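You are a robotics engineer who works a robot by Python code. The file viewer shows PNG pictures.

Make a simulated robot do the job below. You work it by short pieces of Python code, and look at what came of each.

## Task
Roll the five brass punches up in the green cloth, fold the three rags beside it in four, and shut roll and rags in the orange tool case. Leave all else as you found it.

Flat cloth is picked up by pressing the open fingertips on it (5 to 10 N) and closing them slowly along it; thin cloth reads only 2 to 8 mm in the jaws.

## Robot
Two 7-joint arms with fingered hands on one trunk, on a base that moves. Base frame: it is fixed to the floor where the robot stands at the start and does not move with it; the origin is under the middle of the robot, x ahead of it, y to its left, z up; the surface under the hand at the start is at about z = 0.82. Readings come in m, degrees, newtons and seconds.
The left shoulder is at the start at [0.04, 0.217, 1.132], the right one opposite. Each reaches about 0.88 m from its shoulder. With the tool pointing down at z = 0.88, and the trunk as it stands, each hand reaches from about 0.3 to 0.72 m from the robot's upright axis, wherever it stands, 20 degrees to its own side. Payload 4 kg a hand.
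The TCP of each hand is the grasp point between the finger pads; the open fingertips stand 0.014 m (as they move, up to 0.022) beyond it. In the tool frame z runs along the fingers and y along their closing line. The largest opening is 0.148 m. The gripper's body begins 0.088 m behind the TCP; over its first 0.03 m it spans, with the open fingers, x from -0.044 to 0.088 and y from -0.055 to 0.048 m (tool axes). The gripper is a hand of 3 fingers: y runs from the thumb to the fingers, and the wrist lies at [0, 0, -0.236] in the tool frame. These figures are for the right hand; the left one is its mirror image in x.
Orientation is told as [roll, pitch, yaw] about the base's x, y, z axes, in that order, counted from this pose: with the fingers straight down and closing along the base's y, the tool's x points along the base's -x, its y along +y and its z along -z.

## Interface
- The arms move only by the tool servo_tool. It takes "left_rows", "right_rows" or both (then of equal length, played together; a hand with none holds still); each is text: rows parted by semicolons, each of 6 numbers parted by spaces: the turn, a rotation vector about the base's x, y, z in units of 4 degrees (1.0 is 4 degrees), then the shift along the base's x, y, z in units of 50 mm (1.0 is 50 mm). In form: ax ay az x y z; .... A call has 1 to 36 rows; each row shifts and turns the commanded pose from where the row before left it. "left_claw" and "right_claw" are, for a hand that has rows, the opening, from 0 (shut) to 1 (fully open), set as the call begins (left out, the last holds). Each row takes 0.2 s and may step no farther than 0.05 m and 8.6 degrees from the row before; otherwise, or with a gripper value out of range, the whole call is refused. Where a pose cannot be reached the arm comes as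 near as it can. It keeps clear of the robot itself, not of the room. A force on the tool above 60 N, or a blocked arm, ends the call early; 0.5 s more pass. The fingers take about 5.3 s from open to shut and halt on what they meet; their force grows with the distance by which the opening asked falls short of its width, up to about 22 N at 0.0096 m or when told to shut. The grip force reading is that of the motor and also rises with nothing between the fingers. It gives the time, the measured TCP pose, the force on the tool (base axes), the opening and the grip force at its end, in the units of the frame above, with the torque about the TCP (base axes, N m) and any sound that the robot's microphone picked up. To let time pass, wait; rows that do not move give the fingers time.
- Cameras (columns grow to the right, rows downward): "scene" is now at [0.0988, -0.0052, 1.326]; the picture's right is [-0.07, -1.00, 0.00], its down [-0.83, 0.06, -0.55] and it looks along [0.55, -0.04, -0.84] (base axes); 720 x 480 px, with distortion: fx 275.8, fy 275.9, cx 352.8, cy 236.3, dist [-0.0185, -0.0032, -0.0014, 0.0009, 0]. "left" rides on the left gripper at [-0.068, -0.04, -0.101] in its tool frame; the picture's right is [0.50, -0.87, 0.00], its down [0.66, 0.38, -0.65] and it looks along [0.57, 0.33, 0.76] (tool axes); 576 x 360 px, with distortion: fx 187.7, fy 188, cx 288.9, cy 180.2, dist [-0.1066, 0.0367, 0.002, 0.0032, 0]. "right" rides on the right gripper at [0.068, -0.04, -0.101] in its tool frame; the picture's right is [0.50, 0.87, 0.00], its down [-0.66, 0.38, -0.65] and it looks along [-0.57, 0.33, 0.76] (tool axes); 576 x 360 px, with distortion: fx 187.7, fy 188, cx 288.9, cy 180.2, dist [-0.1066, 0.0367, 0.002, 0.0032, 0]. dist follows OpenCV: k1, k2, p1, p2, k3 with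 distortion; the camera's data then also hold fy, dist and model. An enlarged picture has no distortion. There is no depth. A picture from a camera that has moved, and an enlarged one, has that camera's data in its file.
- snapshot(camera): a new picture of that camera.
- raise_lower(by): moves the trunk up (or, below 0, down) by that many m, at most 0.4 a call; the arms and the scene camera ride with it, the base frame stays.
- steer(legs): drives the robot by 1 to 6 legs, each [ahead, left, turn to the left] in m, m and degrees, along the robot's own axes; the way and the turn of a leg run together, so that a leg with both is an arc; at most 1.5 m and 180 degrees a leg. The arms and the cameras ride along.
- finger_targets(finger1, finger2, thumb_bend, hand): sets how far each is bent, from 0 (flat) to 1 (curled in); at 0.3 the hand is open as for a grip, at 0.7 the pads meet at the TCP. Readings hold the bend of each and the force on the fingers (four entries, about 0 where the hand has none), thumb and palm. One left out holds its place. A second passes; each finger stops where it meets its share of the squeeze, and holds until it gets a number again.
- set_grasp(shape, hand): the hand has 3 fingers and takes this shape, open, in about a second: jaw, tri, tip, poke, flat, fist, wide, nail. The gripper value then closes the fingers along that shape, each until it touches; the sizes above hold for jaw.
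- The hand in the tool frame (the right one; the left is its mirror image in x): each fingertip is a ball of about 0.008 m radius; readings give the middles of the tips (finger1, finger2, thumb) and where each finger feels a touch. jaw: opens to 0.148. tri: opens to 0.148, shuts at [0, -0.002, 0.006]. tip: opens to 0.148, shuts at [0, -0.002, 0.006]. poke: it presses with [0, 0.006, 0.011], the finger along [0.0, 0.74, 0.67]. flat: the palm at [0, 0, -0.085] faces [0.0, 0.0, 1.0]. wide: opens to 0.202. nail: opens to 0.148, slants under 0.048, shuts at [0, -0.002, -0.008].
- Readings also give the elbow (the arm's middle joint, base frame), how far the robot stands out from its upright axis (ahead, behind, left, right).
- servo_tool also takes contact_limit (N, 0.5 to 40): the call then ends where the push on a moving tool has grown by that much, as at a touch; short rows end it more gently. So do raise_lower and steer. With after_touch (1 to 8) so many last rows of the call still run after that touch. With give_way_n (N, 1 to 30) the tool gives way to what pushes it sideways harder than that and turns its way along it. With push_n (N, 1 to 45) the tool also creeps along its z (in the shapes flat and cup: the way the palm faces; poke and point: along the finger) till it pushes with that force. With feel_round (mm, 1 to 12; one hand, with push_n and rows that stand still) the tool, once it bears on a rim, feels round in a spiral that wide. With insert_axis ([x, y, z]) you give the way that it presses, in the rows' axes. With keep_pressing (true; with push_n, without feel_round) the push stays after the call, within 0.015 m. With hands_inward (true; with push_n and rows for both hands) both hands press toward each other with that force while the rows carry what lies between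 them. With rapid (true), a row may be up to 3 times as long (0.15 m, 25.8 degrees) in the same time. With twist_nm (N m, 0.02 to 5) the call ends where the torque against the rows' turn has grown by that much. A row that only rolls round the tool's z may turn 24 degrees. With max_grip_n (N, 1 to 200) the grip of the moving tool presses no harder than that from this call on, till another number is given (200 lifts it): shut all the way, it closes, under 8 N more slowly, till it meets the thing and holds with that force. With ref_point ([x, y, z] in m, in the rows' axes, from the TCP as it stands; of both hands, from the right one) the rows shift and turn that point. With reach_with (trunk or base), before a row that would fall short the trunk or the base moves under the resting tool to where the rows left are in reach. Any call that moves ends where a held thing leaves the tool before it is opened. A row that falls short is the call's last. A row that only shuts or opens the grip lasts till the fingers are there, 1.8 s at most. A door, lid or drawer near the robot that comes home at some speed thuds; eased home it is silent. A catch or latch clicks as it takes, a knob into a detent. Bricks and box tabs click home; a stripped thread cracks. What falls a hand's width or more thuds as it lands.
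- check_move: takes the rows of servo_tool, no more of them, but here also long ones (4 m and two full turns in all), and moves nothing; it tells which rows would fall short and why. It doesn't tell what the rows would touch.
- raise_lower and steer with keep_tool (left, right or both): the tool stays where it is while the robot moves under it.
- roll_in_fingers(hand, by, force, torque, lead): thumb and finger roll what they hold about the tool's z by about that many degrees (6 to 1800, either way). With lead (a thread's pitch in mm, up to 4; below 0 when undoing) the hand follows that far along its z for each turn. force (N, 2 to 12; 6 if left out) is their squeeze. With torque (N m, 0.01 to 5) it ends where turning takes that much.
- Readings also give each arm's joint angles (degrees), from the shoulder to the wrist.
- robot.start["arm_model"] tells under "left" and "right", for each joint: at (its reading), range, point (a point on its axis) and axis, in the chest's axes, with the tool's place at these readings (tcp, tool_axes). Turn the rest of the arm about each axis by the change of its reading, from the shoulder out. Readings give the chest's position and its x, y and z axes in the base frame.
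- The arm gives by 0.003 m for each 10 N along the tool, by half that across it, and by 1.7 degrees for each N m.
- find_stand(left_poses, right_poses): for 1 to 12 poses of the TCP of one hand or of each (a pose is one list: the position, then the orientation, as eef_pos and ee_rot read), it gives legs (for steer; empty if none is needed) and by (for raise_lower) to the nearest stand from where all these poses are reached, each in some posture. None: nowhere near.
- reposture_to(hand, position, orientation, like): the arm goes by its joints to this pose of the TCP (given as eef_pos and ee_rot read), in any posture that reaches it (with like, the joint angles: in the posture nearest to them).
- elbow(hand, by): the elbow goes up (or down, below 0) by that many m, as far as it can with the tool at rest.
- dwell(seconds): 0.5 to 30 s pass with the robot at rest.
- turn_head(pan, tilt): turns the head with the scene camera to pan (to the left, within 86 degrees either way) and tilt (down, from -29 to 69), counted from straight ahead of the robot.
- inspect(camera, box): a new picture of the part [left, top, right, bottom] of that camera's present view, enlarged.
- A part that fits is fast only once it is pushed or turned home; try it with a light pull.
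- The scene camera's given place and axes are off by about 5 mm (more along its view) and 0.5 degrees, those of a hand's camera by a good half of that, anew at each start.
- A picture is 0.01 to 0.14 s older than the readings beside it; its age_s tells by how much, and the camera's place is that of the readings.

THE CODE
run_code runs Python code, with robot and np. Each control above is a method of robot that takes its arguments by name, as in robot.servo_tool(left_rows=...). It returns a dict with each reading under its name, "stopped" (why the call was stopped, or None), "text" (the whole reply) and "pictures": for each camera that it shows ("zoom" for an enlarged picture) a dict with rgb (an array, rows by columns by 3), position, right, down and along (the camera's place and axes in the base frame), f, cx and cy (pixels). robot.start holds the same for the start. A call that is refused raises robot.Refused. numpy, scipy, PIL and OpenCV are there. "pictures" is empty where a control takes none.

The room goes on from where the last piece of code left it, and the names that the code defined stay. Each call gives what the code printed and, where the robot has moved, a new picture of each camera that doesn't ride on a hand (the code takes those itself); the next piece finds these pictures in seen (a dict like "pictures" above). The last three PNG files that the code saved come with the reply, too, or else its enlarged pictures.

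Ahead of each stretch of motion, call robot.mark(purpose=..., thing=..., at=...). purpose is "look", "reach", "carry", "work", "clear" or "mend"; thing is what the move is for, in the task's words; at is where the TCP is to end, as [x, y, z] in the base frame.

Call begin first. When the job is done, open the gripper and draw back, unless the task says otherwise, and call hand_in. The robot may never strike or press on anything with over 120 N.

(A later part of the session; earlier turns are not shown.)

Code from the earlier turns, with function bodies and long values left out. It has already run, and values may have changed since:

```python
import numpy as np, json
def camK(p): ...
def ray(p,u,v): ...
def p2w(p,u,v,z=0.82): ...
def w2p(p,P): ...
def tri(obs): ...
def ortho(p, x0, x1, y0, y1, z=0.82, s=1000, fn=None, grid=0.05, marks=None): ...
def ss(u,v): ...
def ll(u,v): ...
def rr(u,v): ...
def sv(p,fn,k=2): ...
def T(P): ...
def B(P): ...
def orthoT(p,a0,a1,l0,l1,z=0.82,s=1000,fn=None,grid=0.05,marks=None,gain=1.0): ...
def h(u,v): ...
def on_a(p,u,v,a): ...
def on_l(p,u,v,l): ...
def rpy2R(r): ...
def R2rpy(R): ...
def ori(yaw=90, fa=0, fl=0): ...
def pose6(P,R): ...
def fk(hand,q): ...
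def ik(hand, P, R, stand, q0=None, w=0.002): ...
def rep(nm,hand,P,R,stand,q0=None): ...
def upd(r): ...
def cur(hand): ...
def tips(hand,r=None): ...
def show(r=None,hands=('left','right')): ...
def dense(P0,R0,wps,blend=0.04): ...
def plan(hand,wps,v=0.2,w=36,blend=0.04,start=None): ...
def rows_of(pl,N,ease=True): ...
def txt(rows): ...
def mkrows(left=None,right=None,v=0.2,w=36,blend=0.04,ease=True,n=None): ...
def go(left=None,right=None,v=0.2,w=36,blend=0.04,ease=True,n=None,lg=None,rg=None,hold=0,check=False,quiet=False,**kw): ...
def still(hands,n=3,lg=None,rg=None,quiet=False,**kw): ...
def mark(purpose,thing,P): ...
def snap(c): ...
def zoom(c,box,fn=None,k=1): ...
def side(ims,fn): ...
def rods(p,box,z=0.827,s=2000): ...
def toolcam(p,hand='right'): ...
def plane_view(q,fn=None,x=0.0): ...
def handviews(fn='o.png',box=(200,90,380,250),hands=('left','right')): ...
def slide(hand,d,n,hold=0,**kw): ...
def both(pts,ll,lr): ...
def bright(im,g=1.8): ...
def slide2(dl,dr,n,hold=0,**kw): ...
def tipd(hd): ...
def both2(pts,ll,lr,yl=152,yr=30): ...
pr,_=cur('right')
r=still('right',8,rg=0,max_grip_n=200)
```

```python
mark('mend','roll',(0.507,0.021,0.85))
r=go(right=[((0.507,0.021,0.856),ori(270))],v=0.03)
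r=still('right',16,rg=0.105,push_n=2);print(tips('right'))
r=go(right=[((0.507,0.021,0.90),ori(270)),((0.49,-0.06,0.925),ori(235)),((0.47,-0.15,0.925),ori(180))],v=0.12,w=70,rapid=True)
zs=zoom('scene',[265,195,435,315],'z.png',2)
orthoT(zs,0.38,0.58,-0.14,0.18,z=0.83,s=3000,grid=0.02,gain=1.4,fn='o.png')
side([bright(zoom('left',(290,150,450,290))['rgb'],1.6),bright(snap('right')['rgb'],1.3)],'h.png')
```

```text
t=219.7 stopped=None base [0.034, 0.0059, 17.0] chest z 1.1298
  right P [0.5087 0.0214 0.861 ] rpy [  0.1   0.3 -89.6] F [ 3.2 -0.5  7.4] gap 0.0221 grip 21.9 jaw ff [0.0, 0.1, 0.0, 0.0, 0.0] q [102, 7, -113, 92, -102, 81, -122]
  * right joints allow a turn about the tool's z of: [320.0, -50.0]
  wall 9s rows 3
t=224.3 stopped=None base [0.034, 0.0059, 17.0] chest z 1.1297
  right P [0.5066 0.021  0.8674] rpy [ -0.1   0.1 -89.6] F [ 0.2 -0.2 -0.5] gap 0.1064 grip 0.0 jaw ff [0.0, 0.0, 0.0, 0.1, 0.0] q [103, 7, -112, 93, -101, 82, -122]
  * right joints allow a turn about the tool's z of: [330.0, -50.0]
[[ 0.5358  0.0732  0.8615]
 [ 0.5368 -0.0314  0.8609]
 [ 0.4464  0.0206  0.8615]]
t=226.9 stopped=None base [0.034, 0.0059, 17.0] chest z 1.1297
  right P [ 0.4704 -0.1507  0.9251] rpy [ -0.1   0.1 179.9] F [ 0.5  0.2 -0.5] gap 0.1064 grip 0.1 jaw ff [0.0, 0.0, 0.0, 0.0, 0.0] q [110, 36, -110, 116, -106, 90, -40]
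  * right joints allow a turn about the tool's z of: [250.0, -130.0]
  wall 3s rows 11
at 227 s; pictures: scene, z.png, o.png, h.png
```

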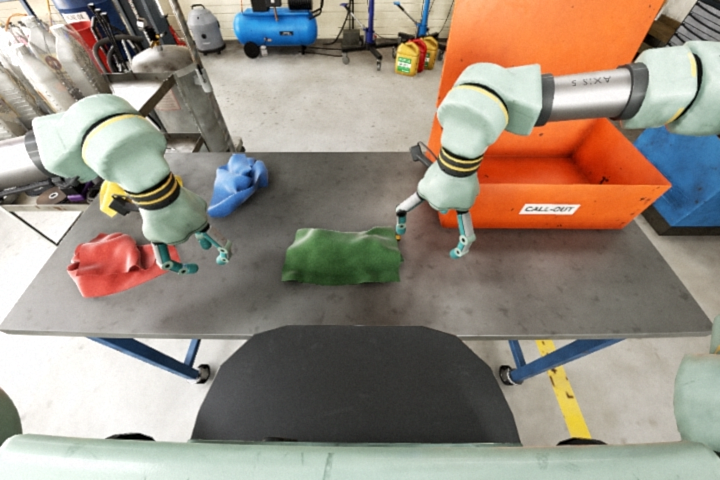

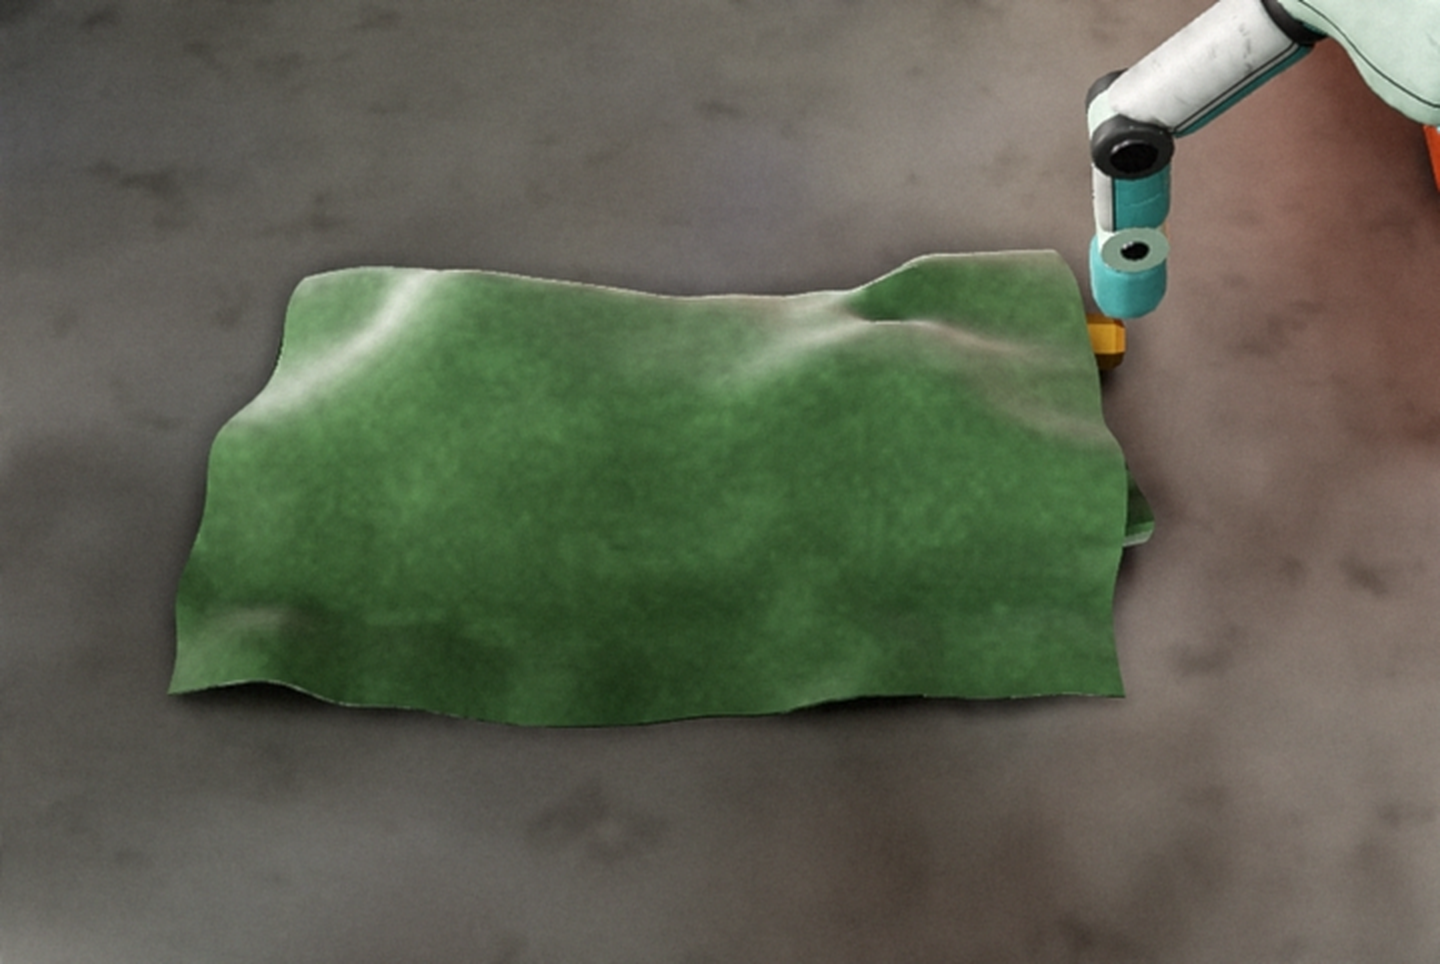

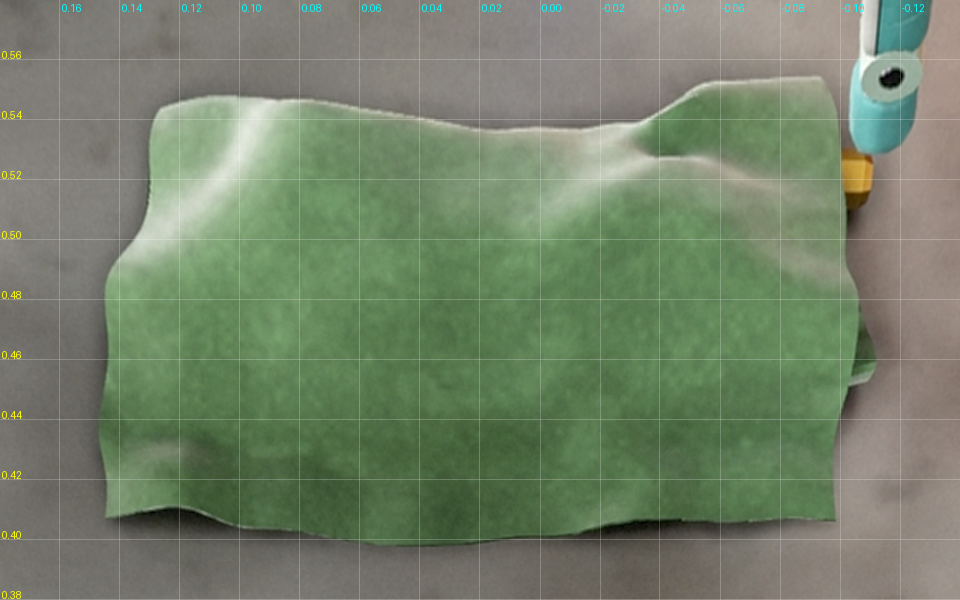

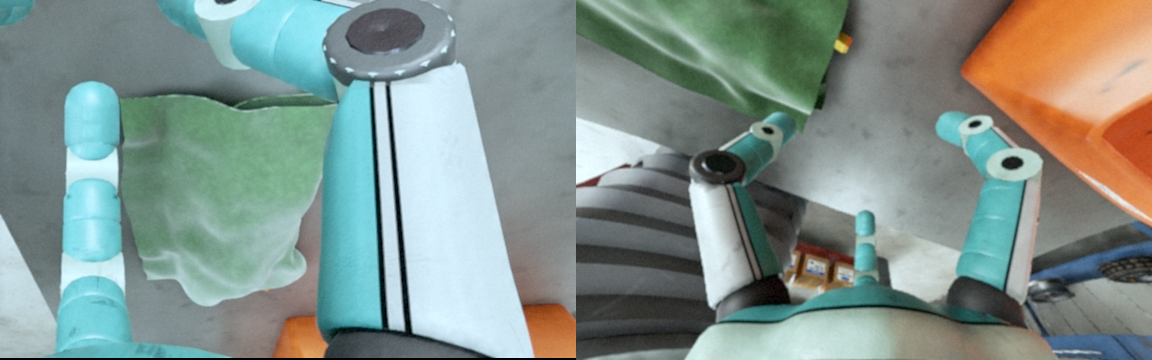

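```python
mark('mend','brass punch',(0.52,-0.065,0.838))
r=upd(robot.finger_targets(finger1=0.33,finger2=0.68,thumb_bend=0.33,hand='right'));print(r['right_fingertips'])
def tiltdir(yaw,tilt,dirdeg): return ori(yaw,tilt*np.cos(np.radians(dirdeg)),tilt*np.sin(np.radians(dirdeg)))
Rk=tiltdir(224,35,74)
tipk=np.array([-0.0105,0.006,0.006])
def tcp_for(tipP,R,tk): return np.array(tipP)-R@tk
Rr=[(tcp_for((0.515,-0.135,0.87),Rk,tipk),Rk),(tcp_for((0.519,-0.128,0.8345),Rk,tipk),Rk)]
go(right=Rr,check=True)
r=go(right=Rr,v=0.08,blend=0.015);print(r['right_fingertips'],tips('right'))
zs=zoom('scene',[340,170,500,290],'z.png',2);sv(snap('right'),'r.png',2)
```

```text
[[0.0657, 0.0378, 0.0061], [-0.0235, 0.0138, 0.0091], [-0.0001, -0.0782, 0.0064]]
check 11 every row is in reach
right fingertips at the last pose, as now bent (base frame): [[0.599, 0.069, 0.864], [0.534, 0.017, 0.824], [0.466, 0.069, 0.864]]
t=231.0 stopped=None base [0.034, 0.0059, 17.0] chest z 1.1297
  right P [ 0.5207 -0.122   0.8466] rpy [ -19.2   29.6 -141.3] F [ 0.8 -0.7  0.3] gap 0.1212 grip 0.1 fingers ff [0.0, 0.0, 0.0, 0.0, 0.0] q [87, 50, -103, 112, -102, 50, -88]
  * right joints allow a turn about the tool's z of: [270.0, -80.0]
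  wall 4s rows 12
[[0.0657, 0.0378, 0.0061], [-0.0097, 0.0053, 0.006], [0.0006, -0.0806, 0.0053]] [[ 0.5933 -0.107   0.8632]
 [ 0.5188 -0.1273  0.8354]
 [ 0.4641 -0.0675  0.8656]]
at 231 s; pictures: scene, z.png, r.png
```

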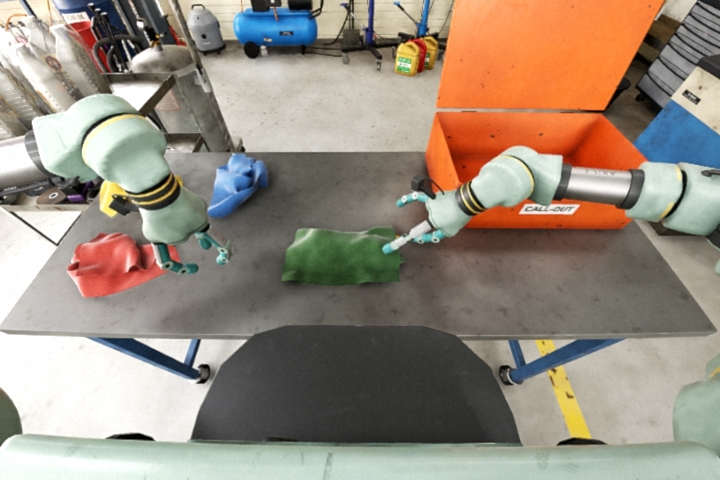

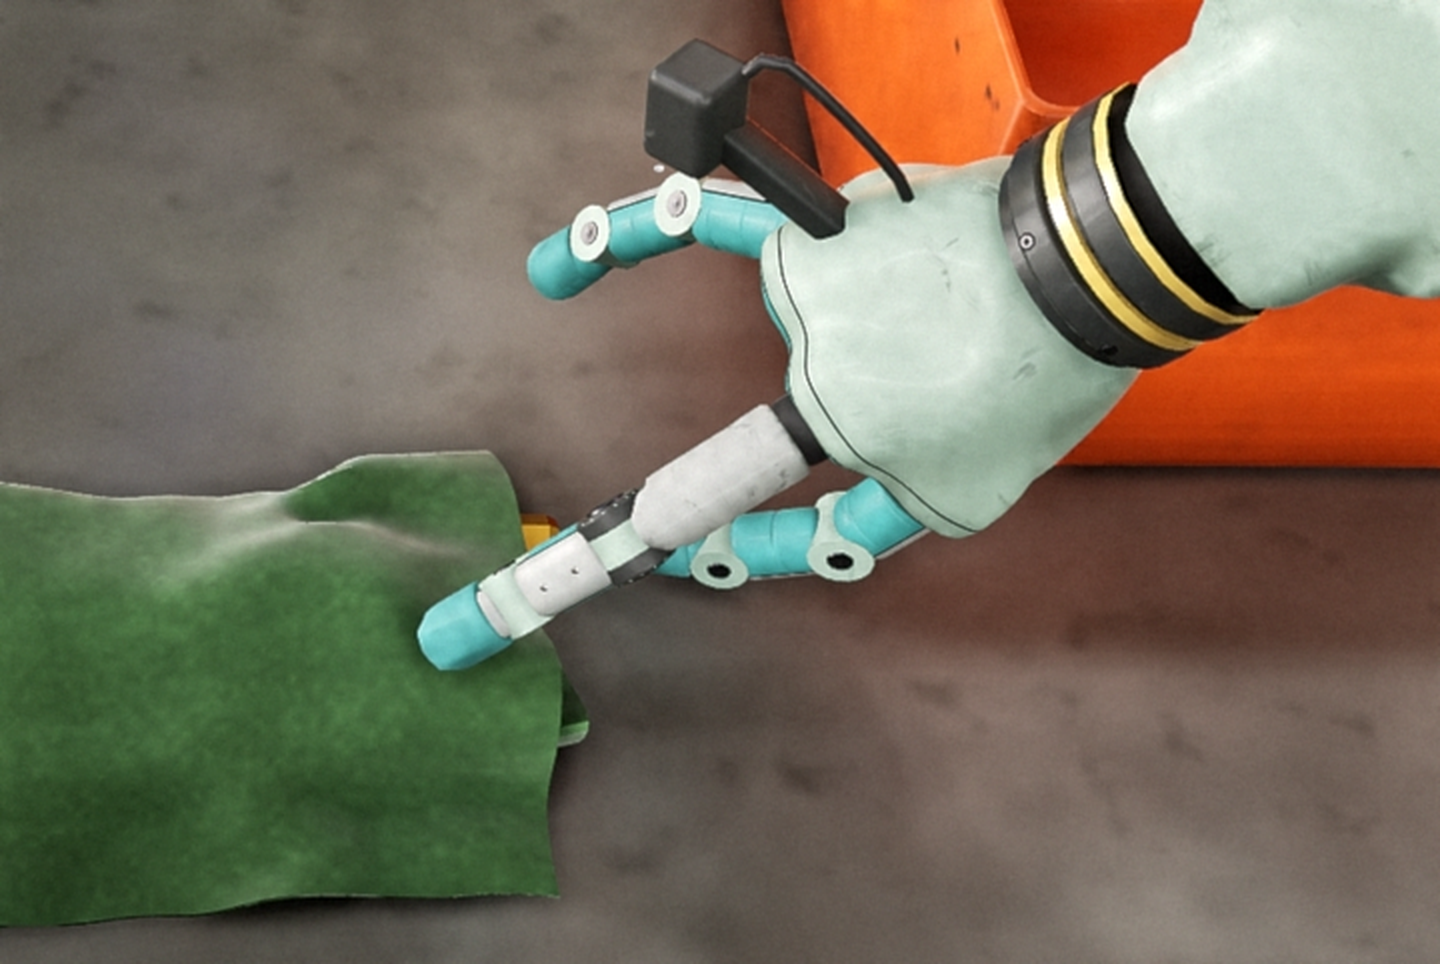

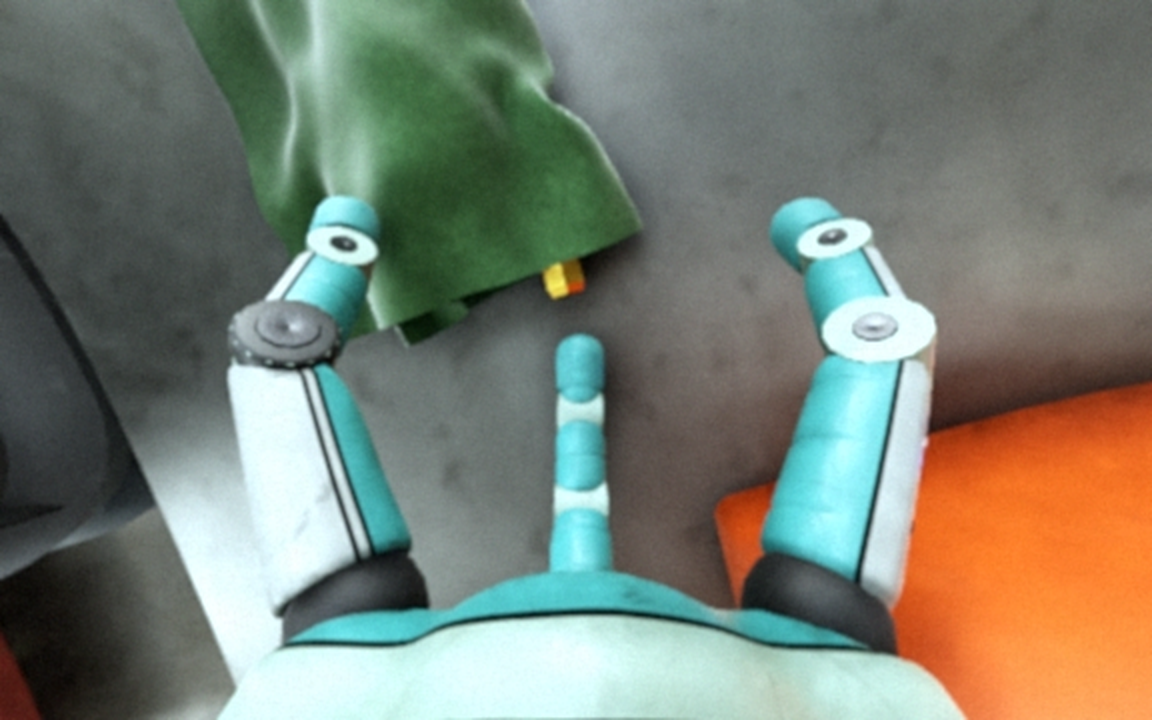

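```python
Rp=snap('right')
e=T(p2w(Rp,*h(566,287),z=0.832)); f=T(p2w(Rp,*h(580,356),z=0.8354)); print(e,f,tips('right')[1])
da=float(np.clip((e[0]-f[0]),-0.006,0.006)); print(da)
pr,Rc=cur('right')
r=go(right=[(pr+[da,0.006,-0.002],Rk),(pr+[da-0.002,0.063,-0.002],Rk)],v=0.035,blend=0.004,hold=1);print(tips('right'))
zs=zoom('scene',[265,180,465,315],'z.png',2);sv(snap('right'),'r.png',1)
```

```text
[ 0.5223 -0.101   0.832 ] [ 0.5202 -0.1273  0.8354] [ 0.5188 -0.1273  0.8354]
0.002109368485378904
t=234.0 stopped=None base [0.034, 0.0059, 17.0] chest z 1.1302
  right P [ 0.5204 -0.059   0.8448] rpy [ -19.2   29.6 -141.3] F [ 1.  -1.1 -0.1] gap 0.1212 grip 0.5 fingers ff [0.0, 0.6, 0.2, 0.0, 0.0] q [87, 41, -103, 112, -110, 49, -75]
  * right joints allow a turn about the tool's z of: [300.0, -100.0]
  wall 19s rows 12
[[ 0.5931 -0.044   0.8614]
 [ 0.5179 -0.0662  0.8322]
 [ 0.4639 -0.0046  0.8638]]
at 234 s; pictures: scene, z.png, r.png
```

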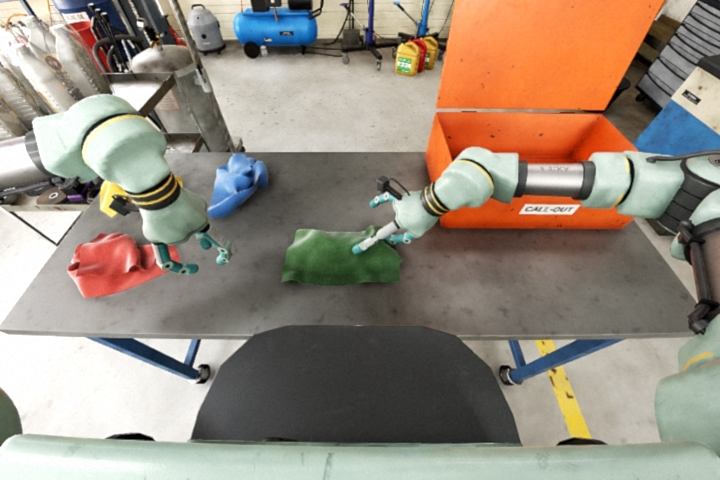

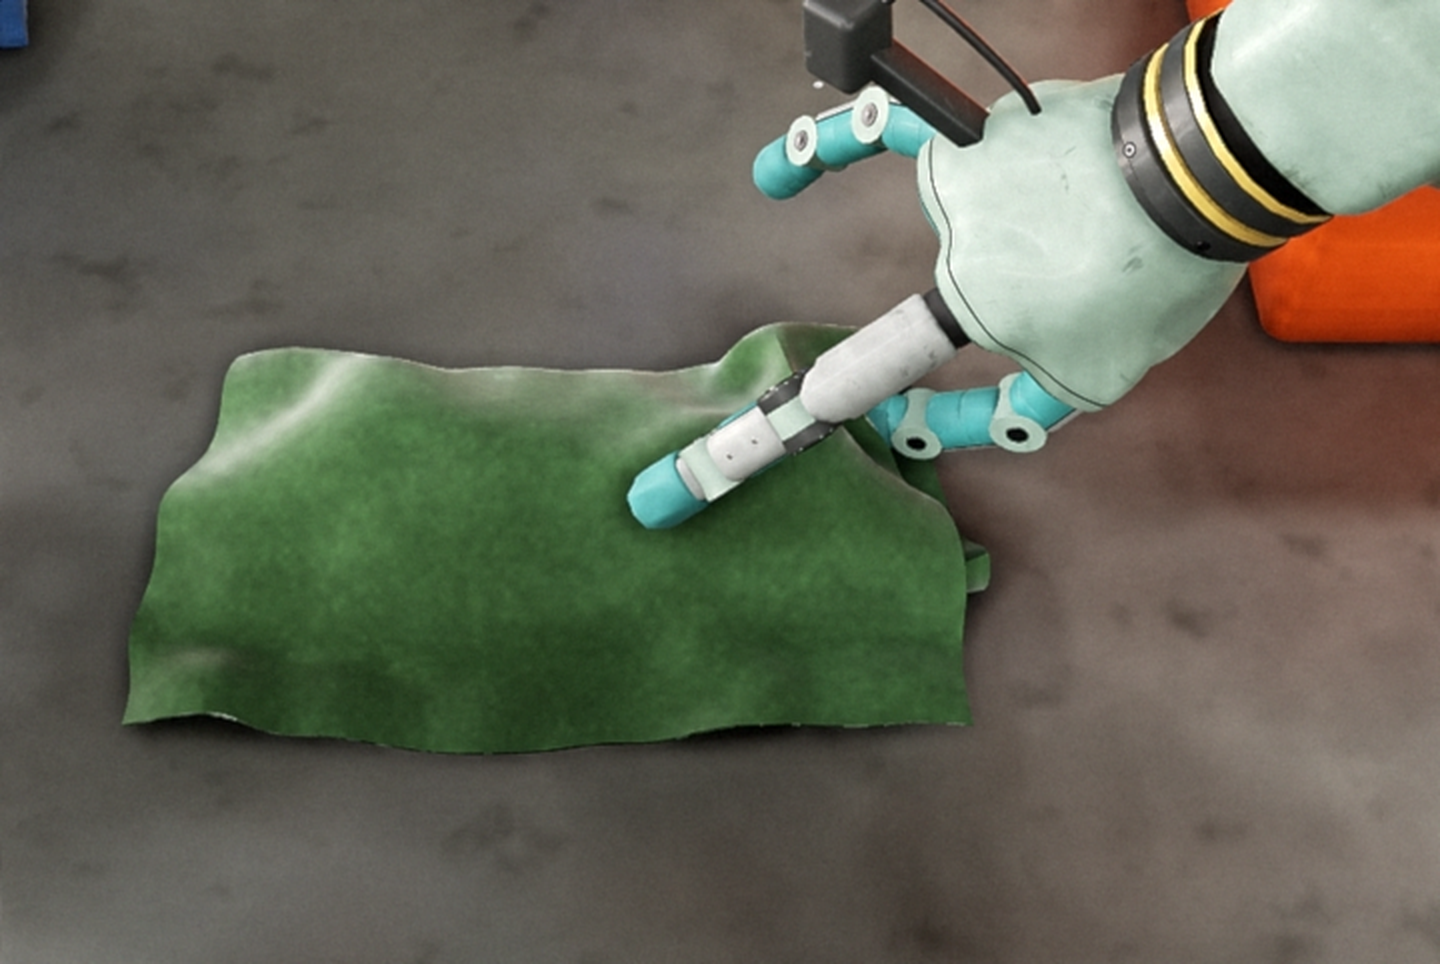

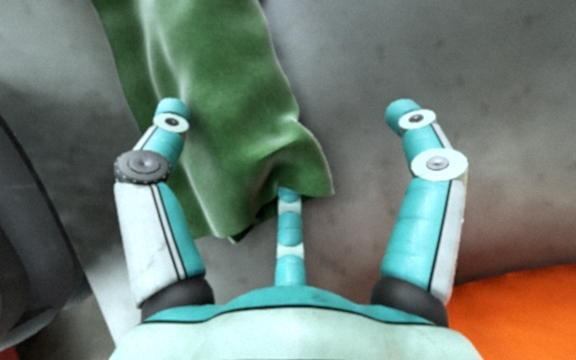

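```python
mark('clear','brass punch',(0.50,-0.11,0.90))
pr,Rc=cur('right')
r=go(right=[(pr+[0,-0.06,0.002],Rk),((0.505,-0.11,0.905),tiltdir(205,22,74))],v=0.09,blend=0.015)
mark('reach','roll',(0.469,0.02,0.836))
r=upd(robot.finger_targets(finger1=0.44,finger2=0.44,thumb_bend=0.24,hand='right'))
zs=zoom('scene',[265,195,435,315]);I0=orthoT(zs,0.38,0.58,-0.14,0.18,z=0.83,s=2400,grid=0.02,gain=1.4)
r=go(right=[((0.48,-0.03,0.91),ori(135)),((0.469,0.02,0.885),ori(90,4))],v=0.12,w=70,rapid=True)
print(r['right_fingertips'],tips('right'))
Rp=snap('right');side([I0,orthoT(Rp,0.38,0.58,-0.12,0.18,z=0.833,s=2400,grid=0.02,gain=1.5,marks=tips('right'))],'o.png')
```

```text
t=236.4 stopped=None base [0.034, 0.0059, 17.0] chest z 1.1294
  right P [ 0.5051 -0.1097  0.9046] rpy [ -16.9   14.5 -156.9] F [ 0.7 -0.7 -0.6] gap 0.1213 grip 0.1 fingers ff [0.0, 0.0, 0.0, 0.0, 0.1] q [100, 43, -105, 115, -104, 67, -63]
  * right joints allow a turn about the tool's z of: [280.0, -110.0]
  wall 10s rows 9
t=240.4 stopped=None base [0.034, 0.0059, 17.0] chest z 1.1294
  right P [0.4694 0.0208 0.8855] rpy [-3.9  0.2 89.7] F [ 0.2 -0.6  0.3] gap 0.1134 grip 0.0 fingers ff [0.0, 0.1, 0.0, 0.0, 0.0] q [96, 10, -99, 105, -120, 98, 65]
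  * right joints allow a turn about the tool's z of: [140.0, -240.0]
  wall 3s rows 11
[[0.0488, 0.029, 0.0065], [-0.0493, 0.0273, 0.006], [0.0001, -0.0905, 0.0018]] [[ 0.4407 -0.0279  0.8772]
 [ 0.4429  0.0702  0.8775]
 [ 0.5599  0.0202  0.8899]]
at 240 s; pictures: scene, o.png
```

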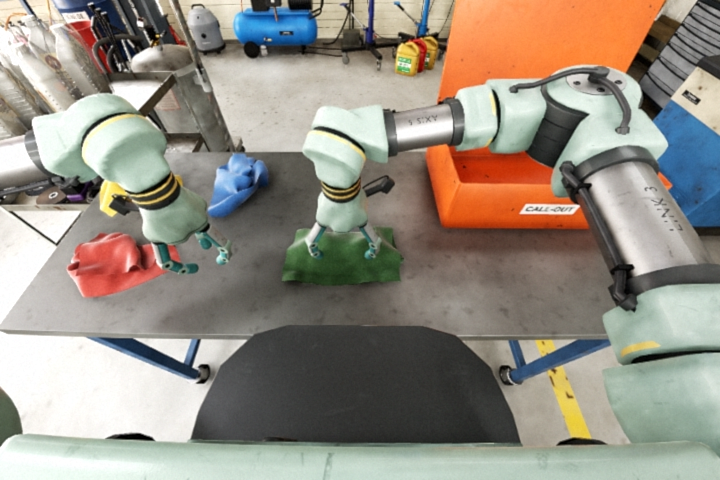

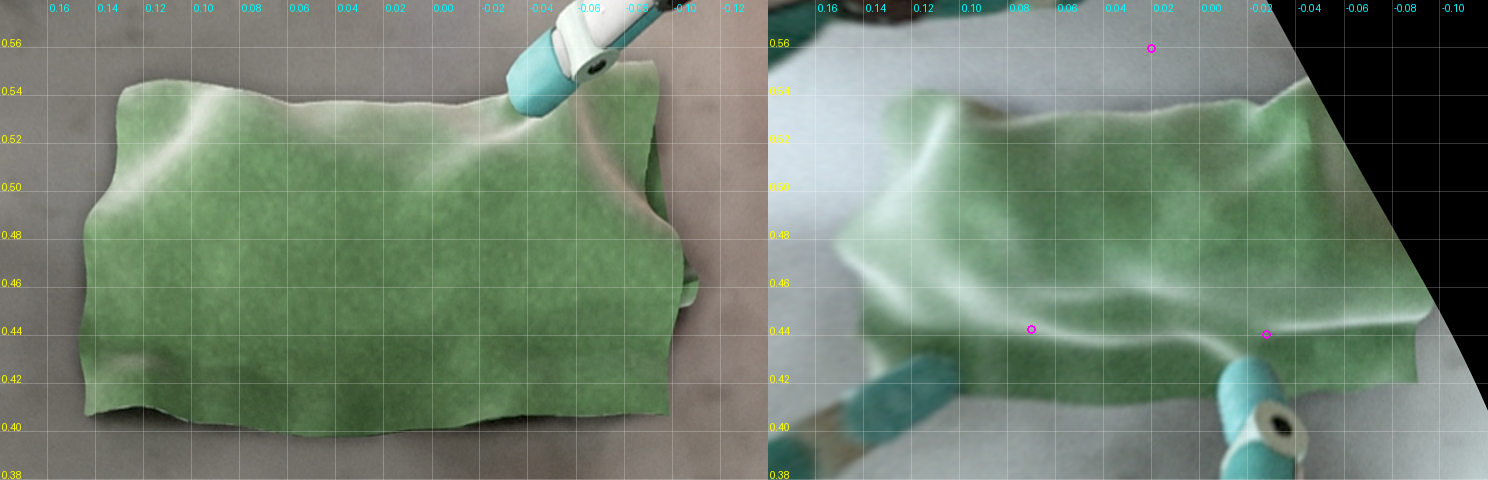

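```python
r=go(right=[((0.458,0.02,0.862),ori(90,4)),((0.458,0.02,0.836),ori(90,4))],v=0.06,blend=0.01,hold=2);print(tips('right'))
zs=zoom('scene',[265,195,435,315],'z.png',1)
```

```text
t=242.2 stopped=None base [0.034, 0.0059, 17.0] chest z 1.1294
  right P [0.4576 0.0196 0.8375] rpy [-3.8  0.2 89.9] F [ 0.6 -0.9  6. ] gap 0.1133 grip 0.0 fingers ff [0.1, 0.0, 0.0, 0.0, 0.1] q [91, 10, -102, 106, -125, 94, 69]
  * right joints allow a turn about the tool's z of: [130.0, -250.0]
  wall 7s rows 9
[[ 0.429  -0.0292  0.8293]
 [ 0.4308  0.0689  0.8295]
 [ 0.548   0.0193  0.8417]]
at 242 s; pictures: scene, z.png
```

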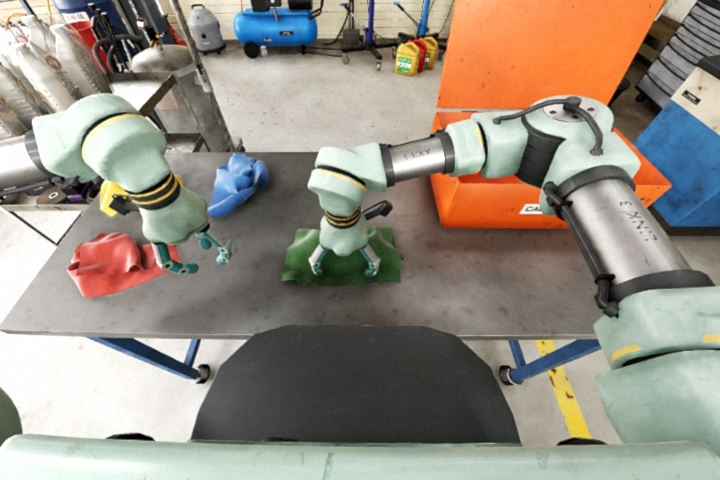

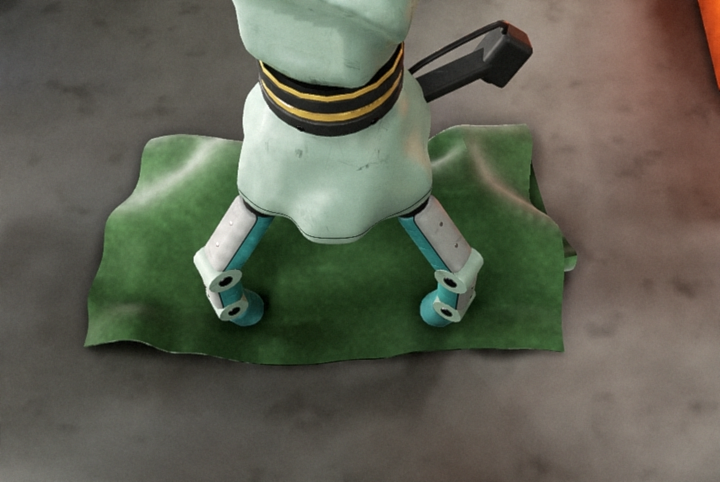

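```python
r=go(right=[((0.458,0.02,0.834),ori(90,2))],v=0.02)
r=upd(robot.finger_targets(thumb_bend=0.85,hand='right'));show(r,('right',));print(r['right_fingertips'],r['right_bend'])
r=upd(robot.dwell(seconds=1.5));show(r,('right',));print(r['right_fingertips'],r['right_bend']);print(tips('right'))
zoom('scene',[265,205,435,325],'z.png',2);side([bright(zoom('left',(280,150,420,280))['rgb'],1.5),bright(snap('right')['rgb'],1.3)],'h.png')
```

```text
t=243.0 stopped=None base [0.034, 0.0059, 17.0] chest z 1.1294
  right P [0.458  0.0199 0.8363] rpy [-2.1  0.  90.2] F [ 0.3 -1.1  9.5] gap 0.1136 grip 0.0 fingers ff [0.0, 0.1, 0.1, 0.0, 0.0] q [91, 10, -102, 105, -123, 94, 67]
  * right joints allow a turn about the tool's z of: [130.0, -250.0]
  wall 5s rows 1
t=244.4 stopped=None base [0.034, 0.0059, 17.0] chest z 1.1294
  right P [0.4595 0.0207 0.8362] rpy [-2.3 -0.1 90.1] F [ 2.1 -0.2  8.6] gap 0.0629 grip 0.7 fingers ff [0.1, 0.0, 0.0, 0.0, 0.2] q [91, 10, -102, 105, -123, 94, 67]
[[0.0503, 0.0328, 0.0051], [-0.0502, 0.0327, 0.006], [0.0001, -0.0271, 0.0072]] [0.42, 0.42, 0.61]
t=245.9 stopped=None base [0.034, 0.0059, 17.0] chest z 1.1294
  right P [0.4601 0.0208 0.8362] rpy [-2.4 -0.2 90.1] F [3.6 0.4 8.8] gap 0.0591 grip 0.5 fingers ff [0.0, 0.1, 0.0, 0.0, 0.7] q [91, 10, -102, 105, -123, 94, 67]
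[[0.0507, 0.0371, 0.0049], [-0.0505, 0.0361, 0.0042], [-0.0001, -0.0169, 0.0064]] [0.41, 0.41, 0.64]
[[ 0.4233 -0.0299  0.8296]
 [ 0.4241  0.0713  0.8307]
 [ 0.4772  0.021   0.8305]]
at 246 s; pictures: scene, z.png, h.png
```

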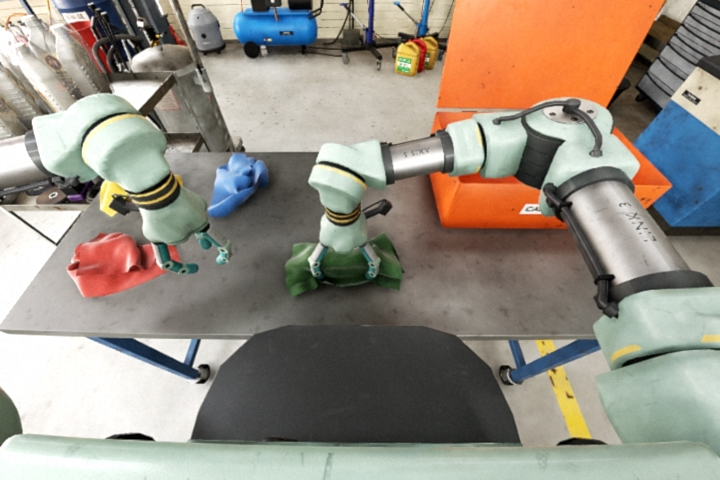

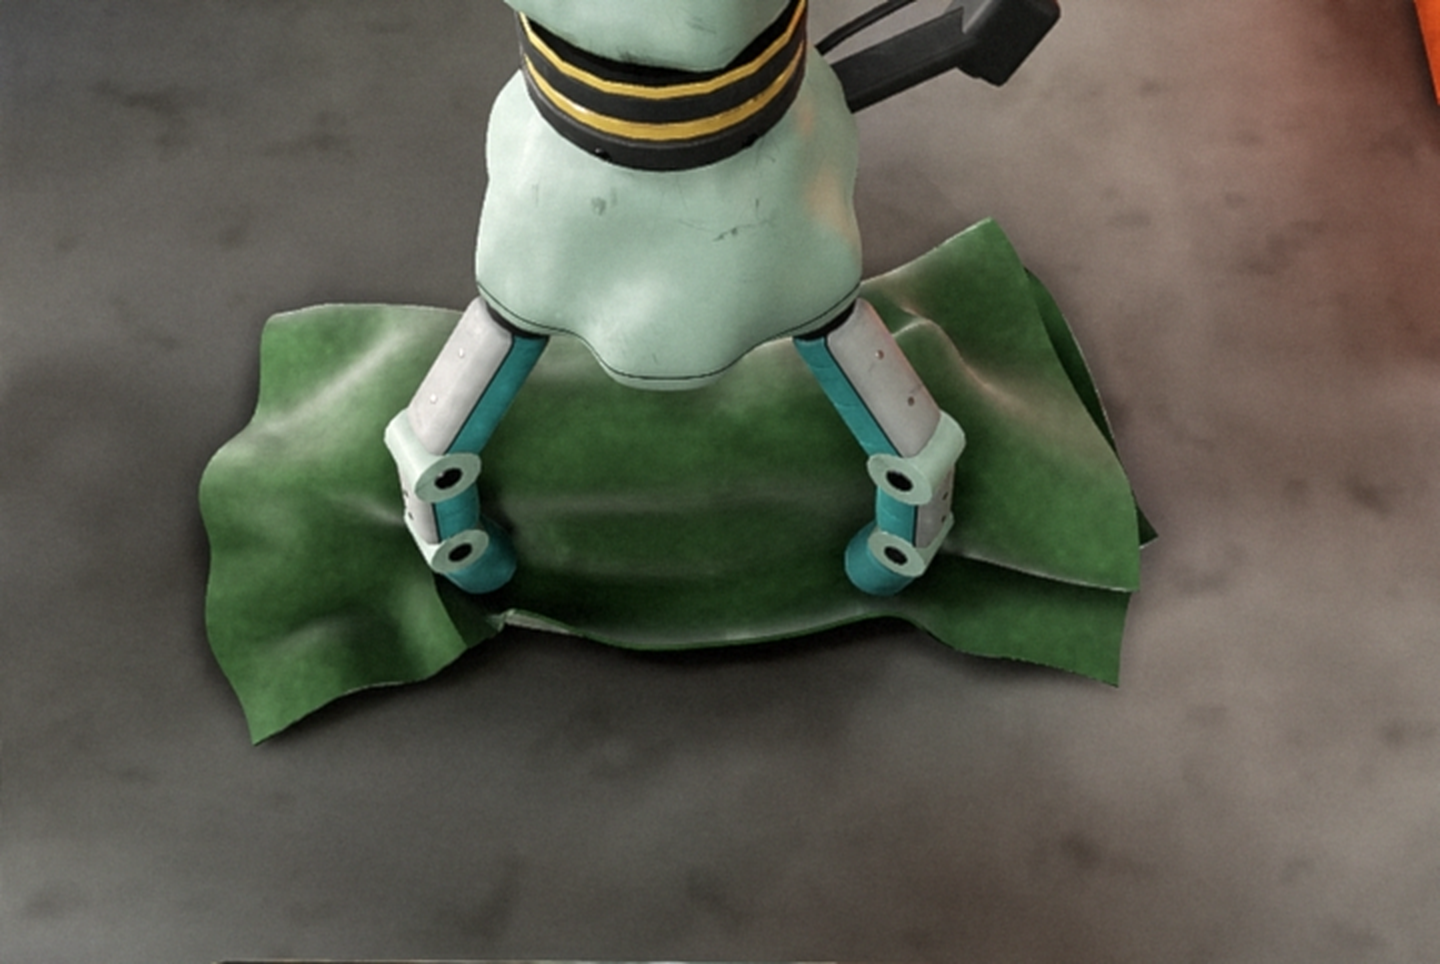

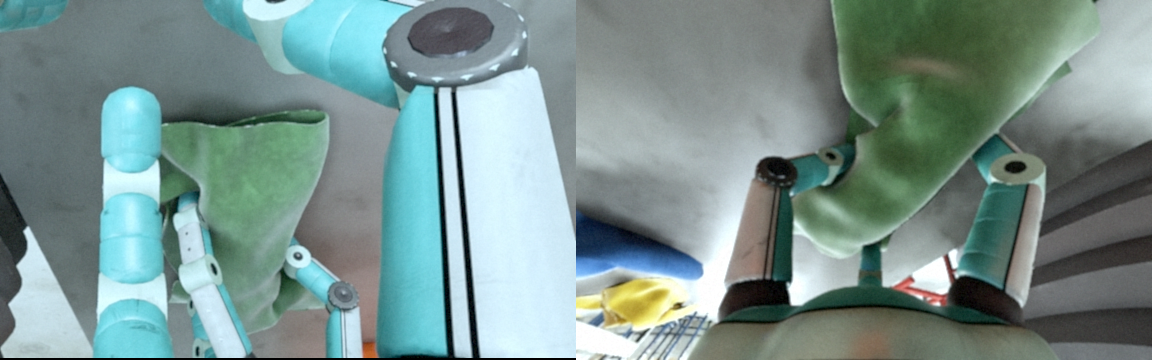

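```python
mark('carry','roll',(0.693,-0.29,0.85))
r=go(right=[((0.459,0.02,0.878),ori(90,2))],v=0.02,hold=3);print(r['right_fingertips'],r['right_bend'],r['right_wrist_torque']);print(tips('right'))
zoom('scene',[265,195,435,315],'z.png',2);side([bright(zoom('left',(270,150,430,290))['rgb'],1.5),bright(snap('right')['rgb'],1.3)],'h.png')
```

```text
t=249.3 stopped=None base [0.034, 0.0059, 17.0] chest z 1.1294
  right P [0.4569 0.0196 0.8769] rpy [-2.1 -0.1 90.2] F [ 0.3 -0.2 -0.4] gap 0.042 grip 0.0 fingers ff [0.0, 0.0, 0.0, 0.0, 0.0] q [95, 11, -99, 106, -119, 97, 65]
  * right joints allow a turn about the tool's z of: [140.0, -240.0]
  wall 25s rows 16
[[0.0484, 0.0288, 0.0061], [-0.0482, 0.0283, 0.0057], [0.0002, 0.0002, -0.0049]] [0.44, 0.43, 0.69] [0.03, 0.04, -0.01]
[[ 0.4285 -0.0289  0.8697]
 [ 0.4286  0.0677  0.8703]
 [ 0.4565  0.0194  0.8818]]
at 250 s; pictures: scene, z.png, h.png
```

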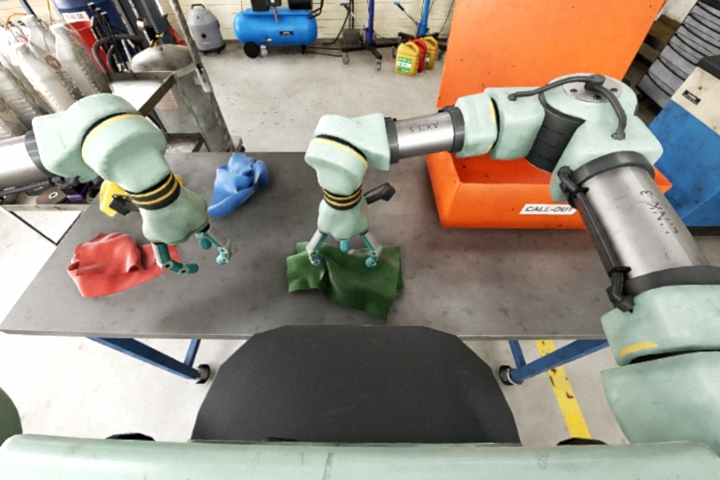

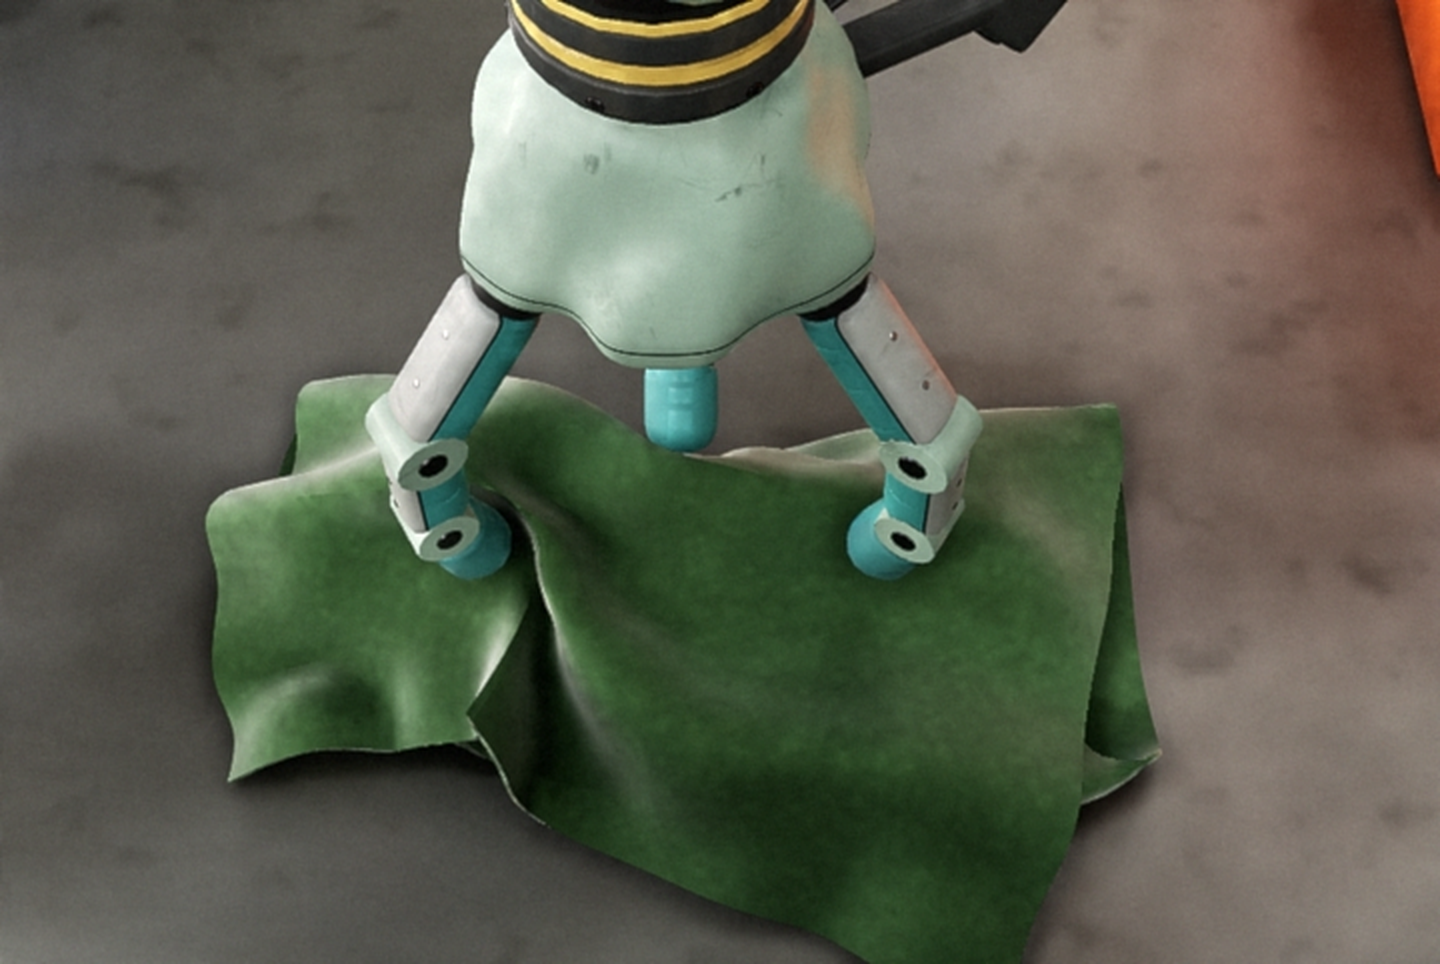

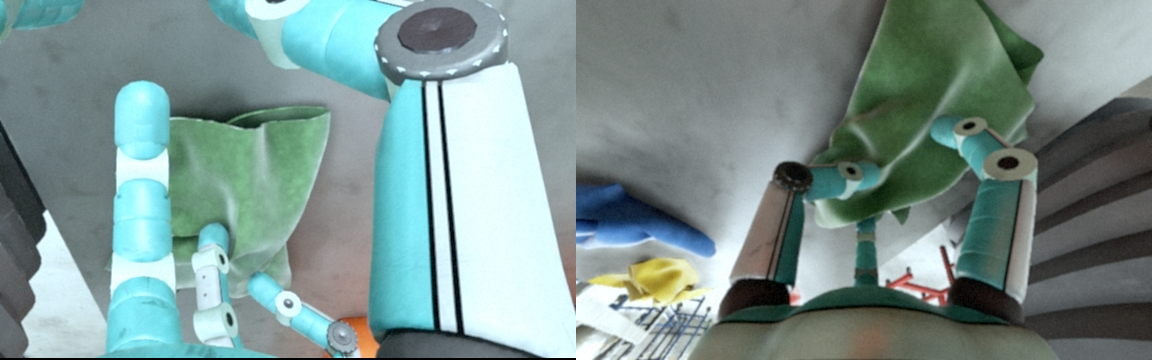

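```python
mark('mend','roll',(0.42,-0.17,0.92))
r=go(right=[((0.457,0.015,0.905),ori(90)),((0.42,-0.17,0.92),ori(90))],rg=0.044,v=0.15)
zs=zoom('scene',[260,215,440,335],'z.png',2)
orthoT(zs,0.32,0.56,-0.14,0.18,z=0.83,s=3000,grid=0.02,gain=1.4,fn='o.png')
side([bright(zoom('left',(270,150,430,290))['rgb'],1.6),bright(zoom('right',(180,120,400,280))['rgb'],1.6)],'h.png')
```

```text
t=251.9 stopped=None base [0.034, 0.0059, 17.0] chest z 1.1297
  right P [ 0.4199 -0.1706  0.9168] rpy [ 0.2  0.  89.7] F [ 0.6 -0.3 -0.3] gap 0.0437 grip 0.1 jaw ff [0.0, 0.0, 0.1, 0.1, 0.0] q [103, 42, -101, 128, -114, 99, 54]
  * right joints allow a turn about the tool's z of: [160.0, -230.0]
  wall 7s rows 9
at 252 s; pictures: scene, z.png, o.png, h.png
```

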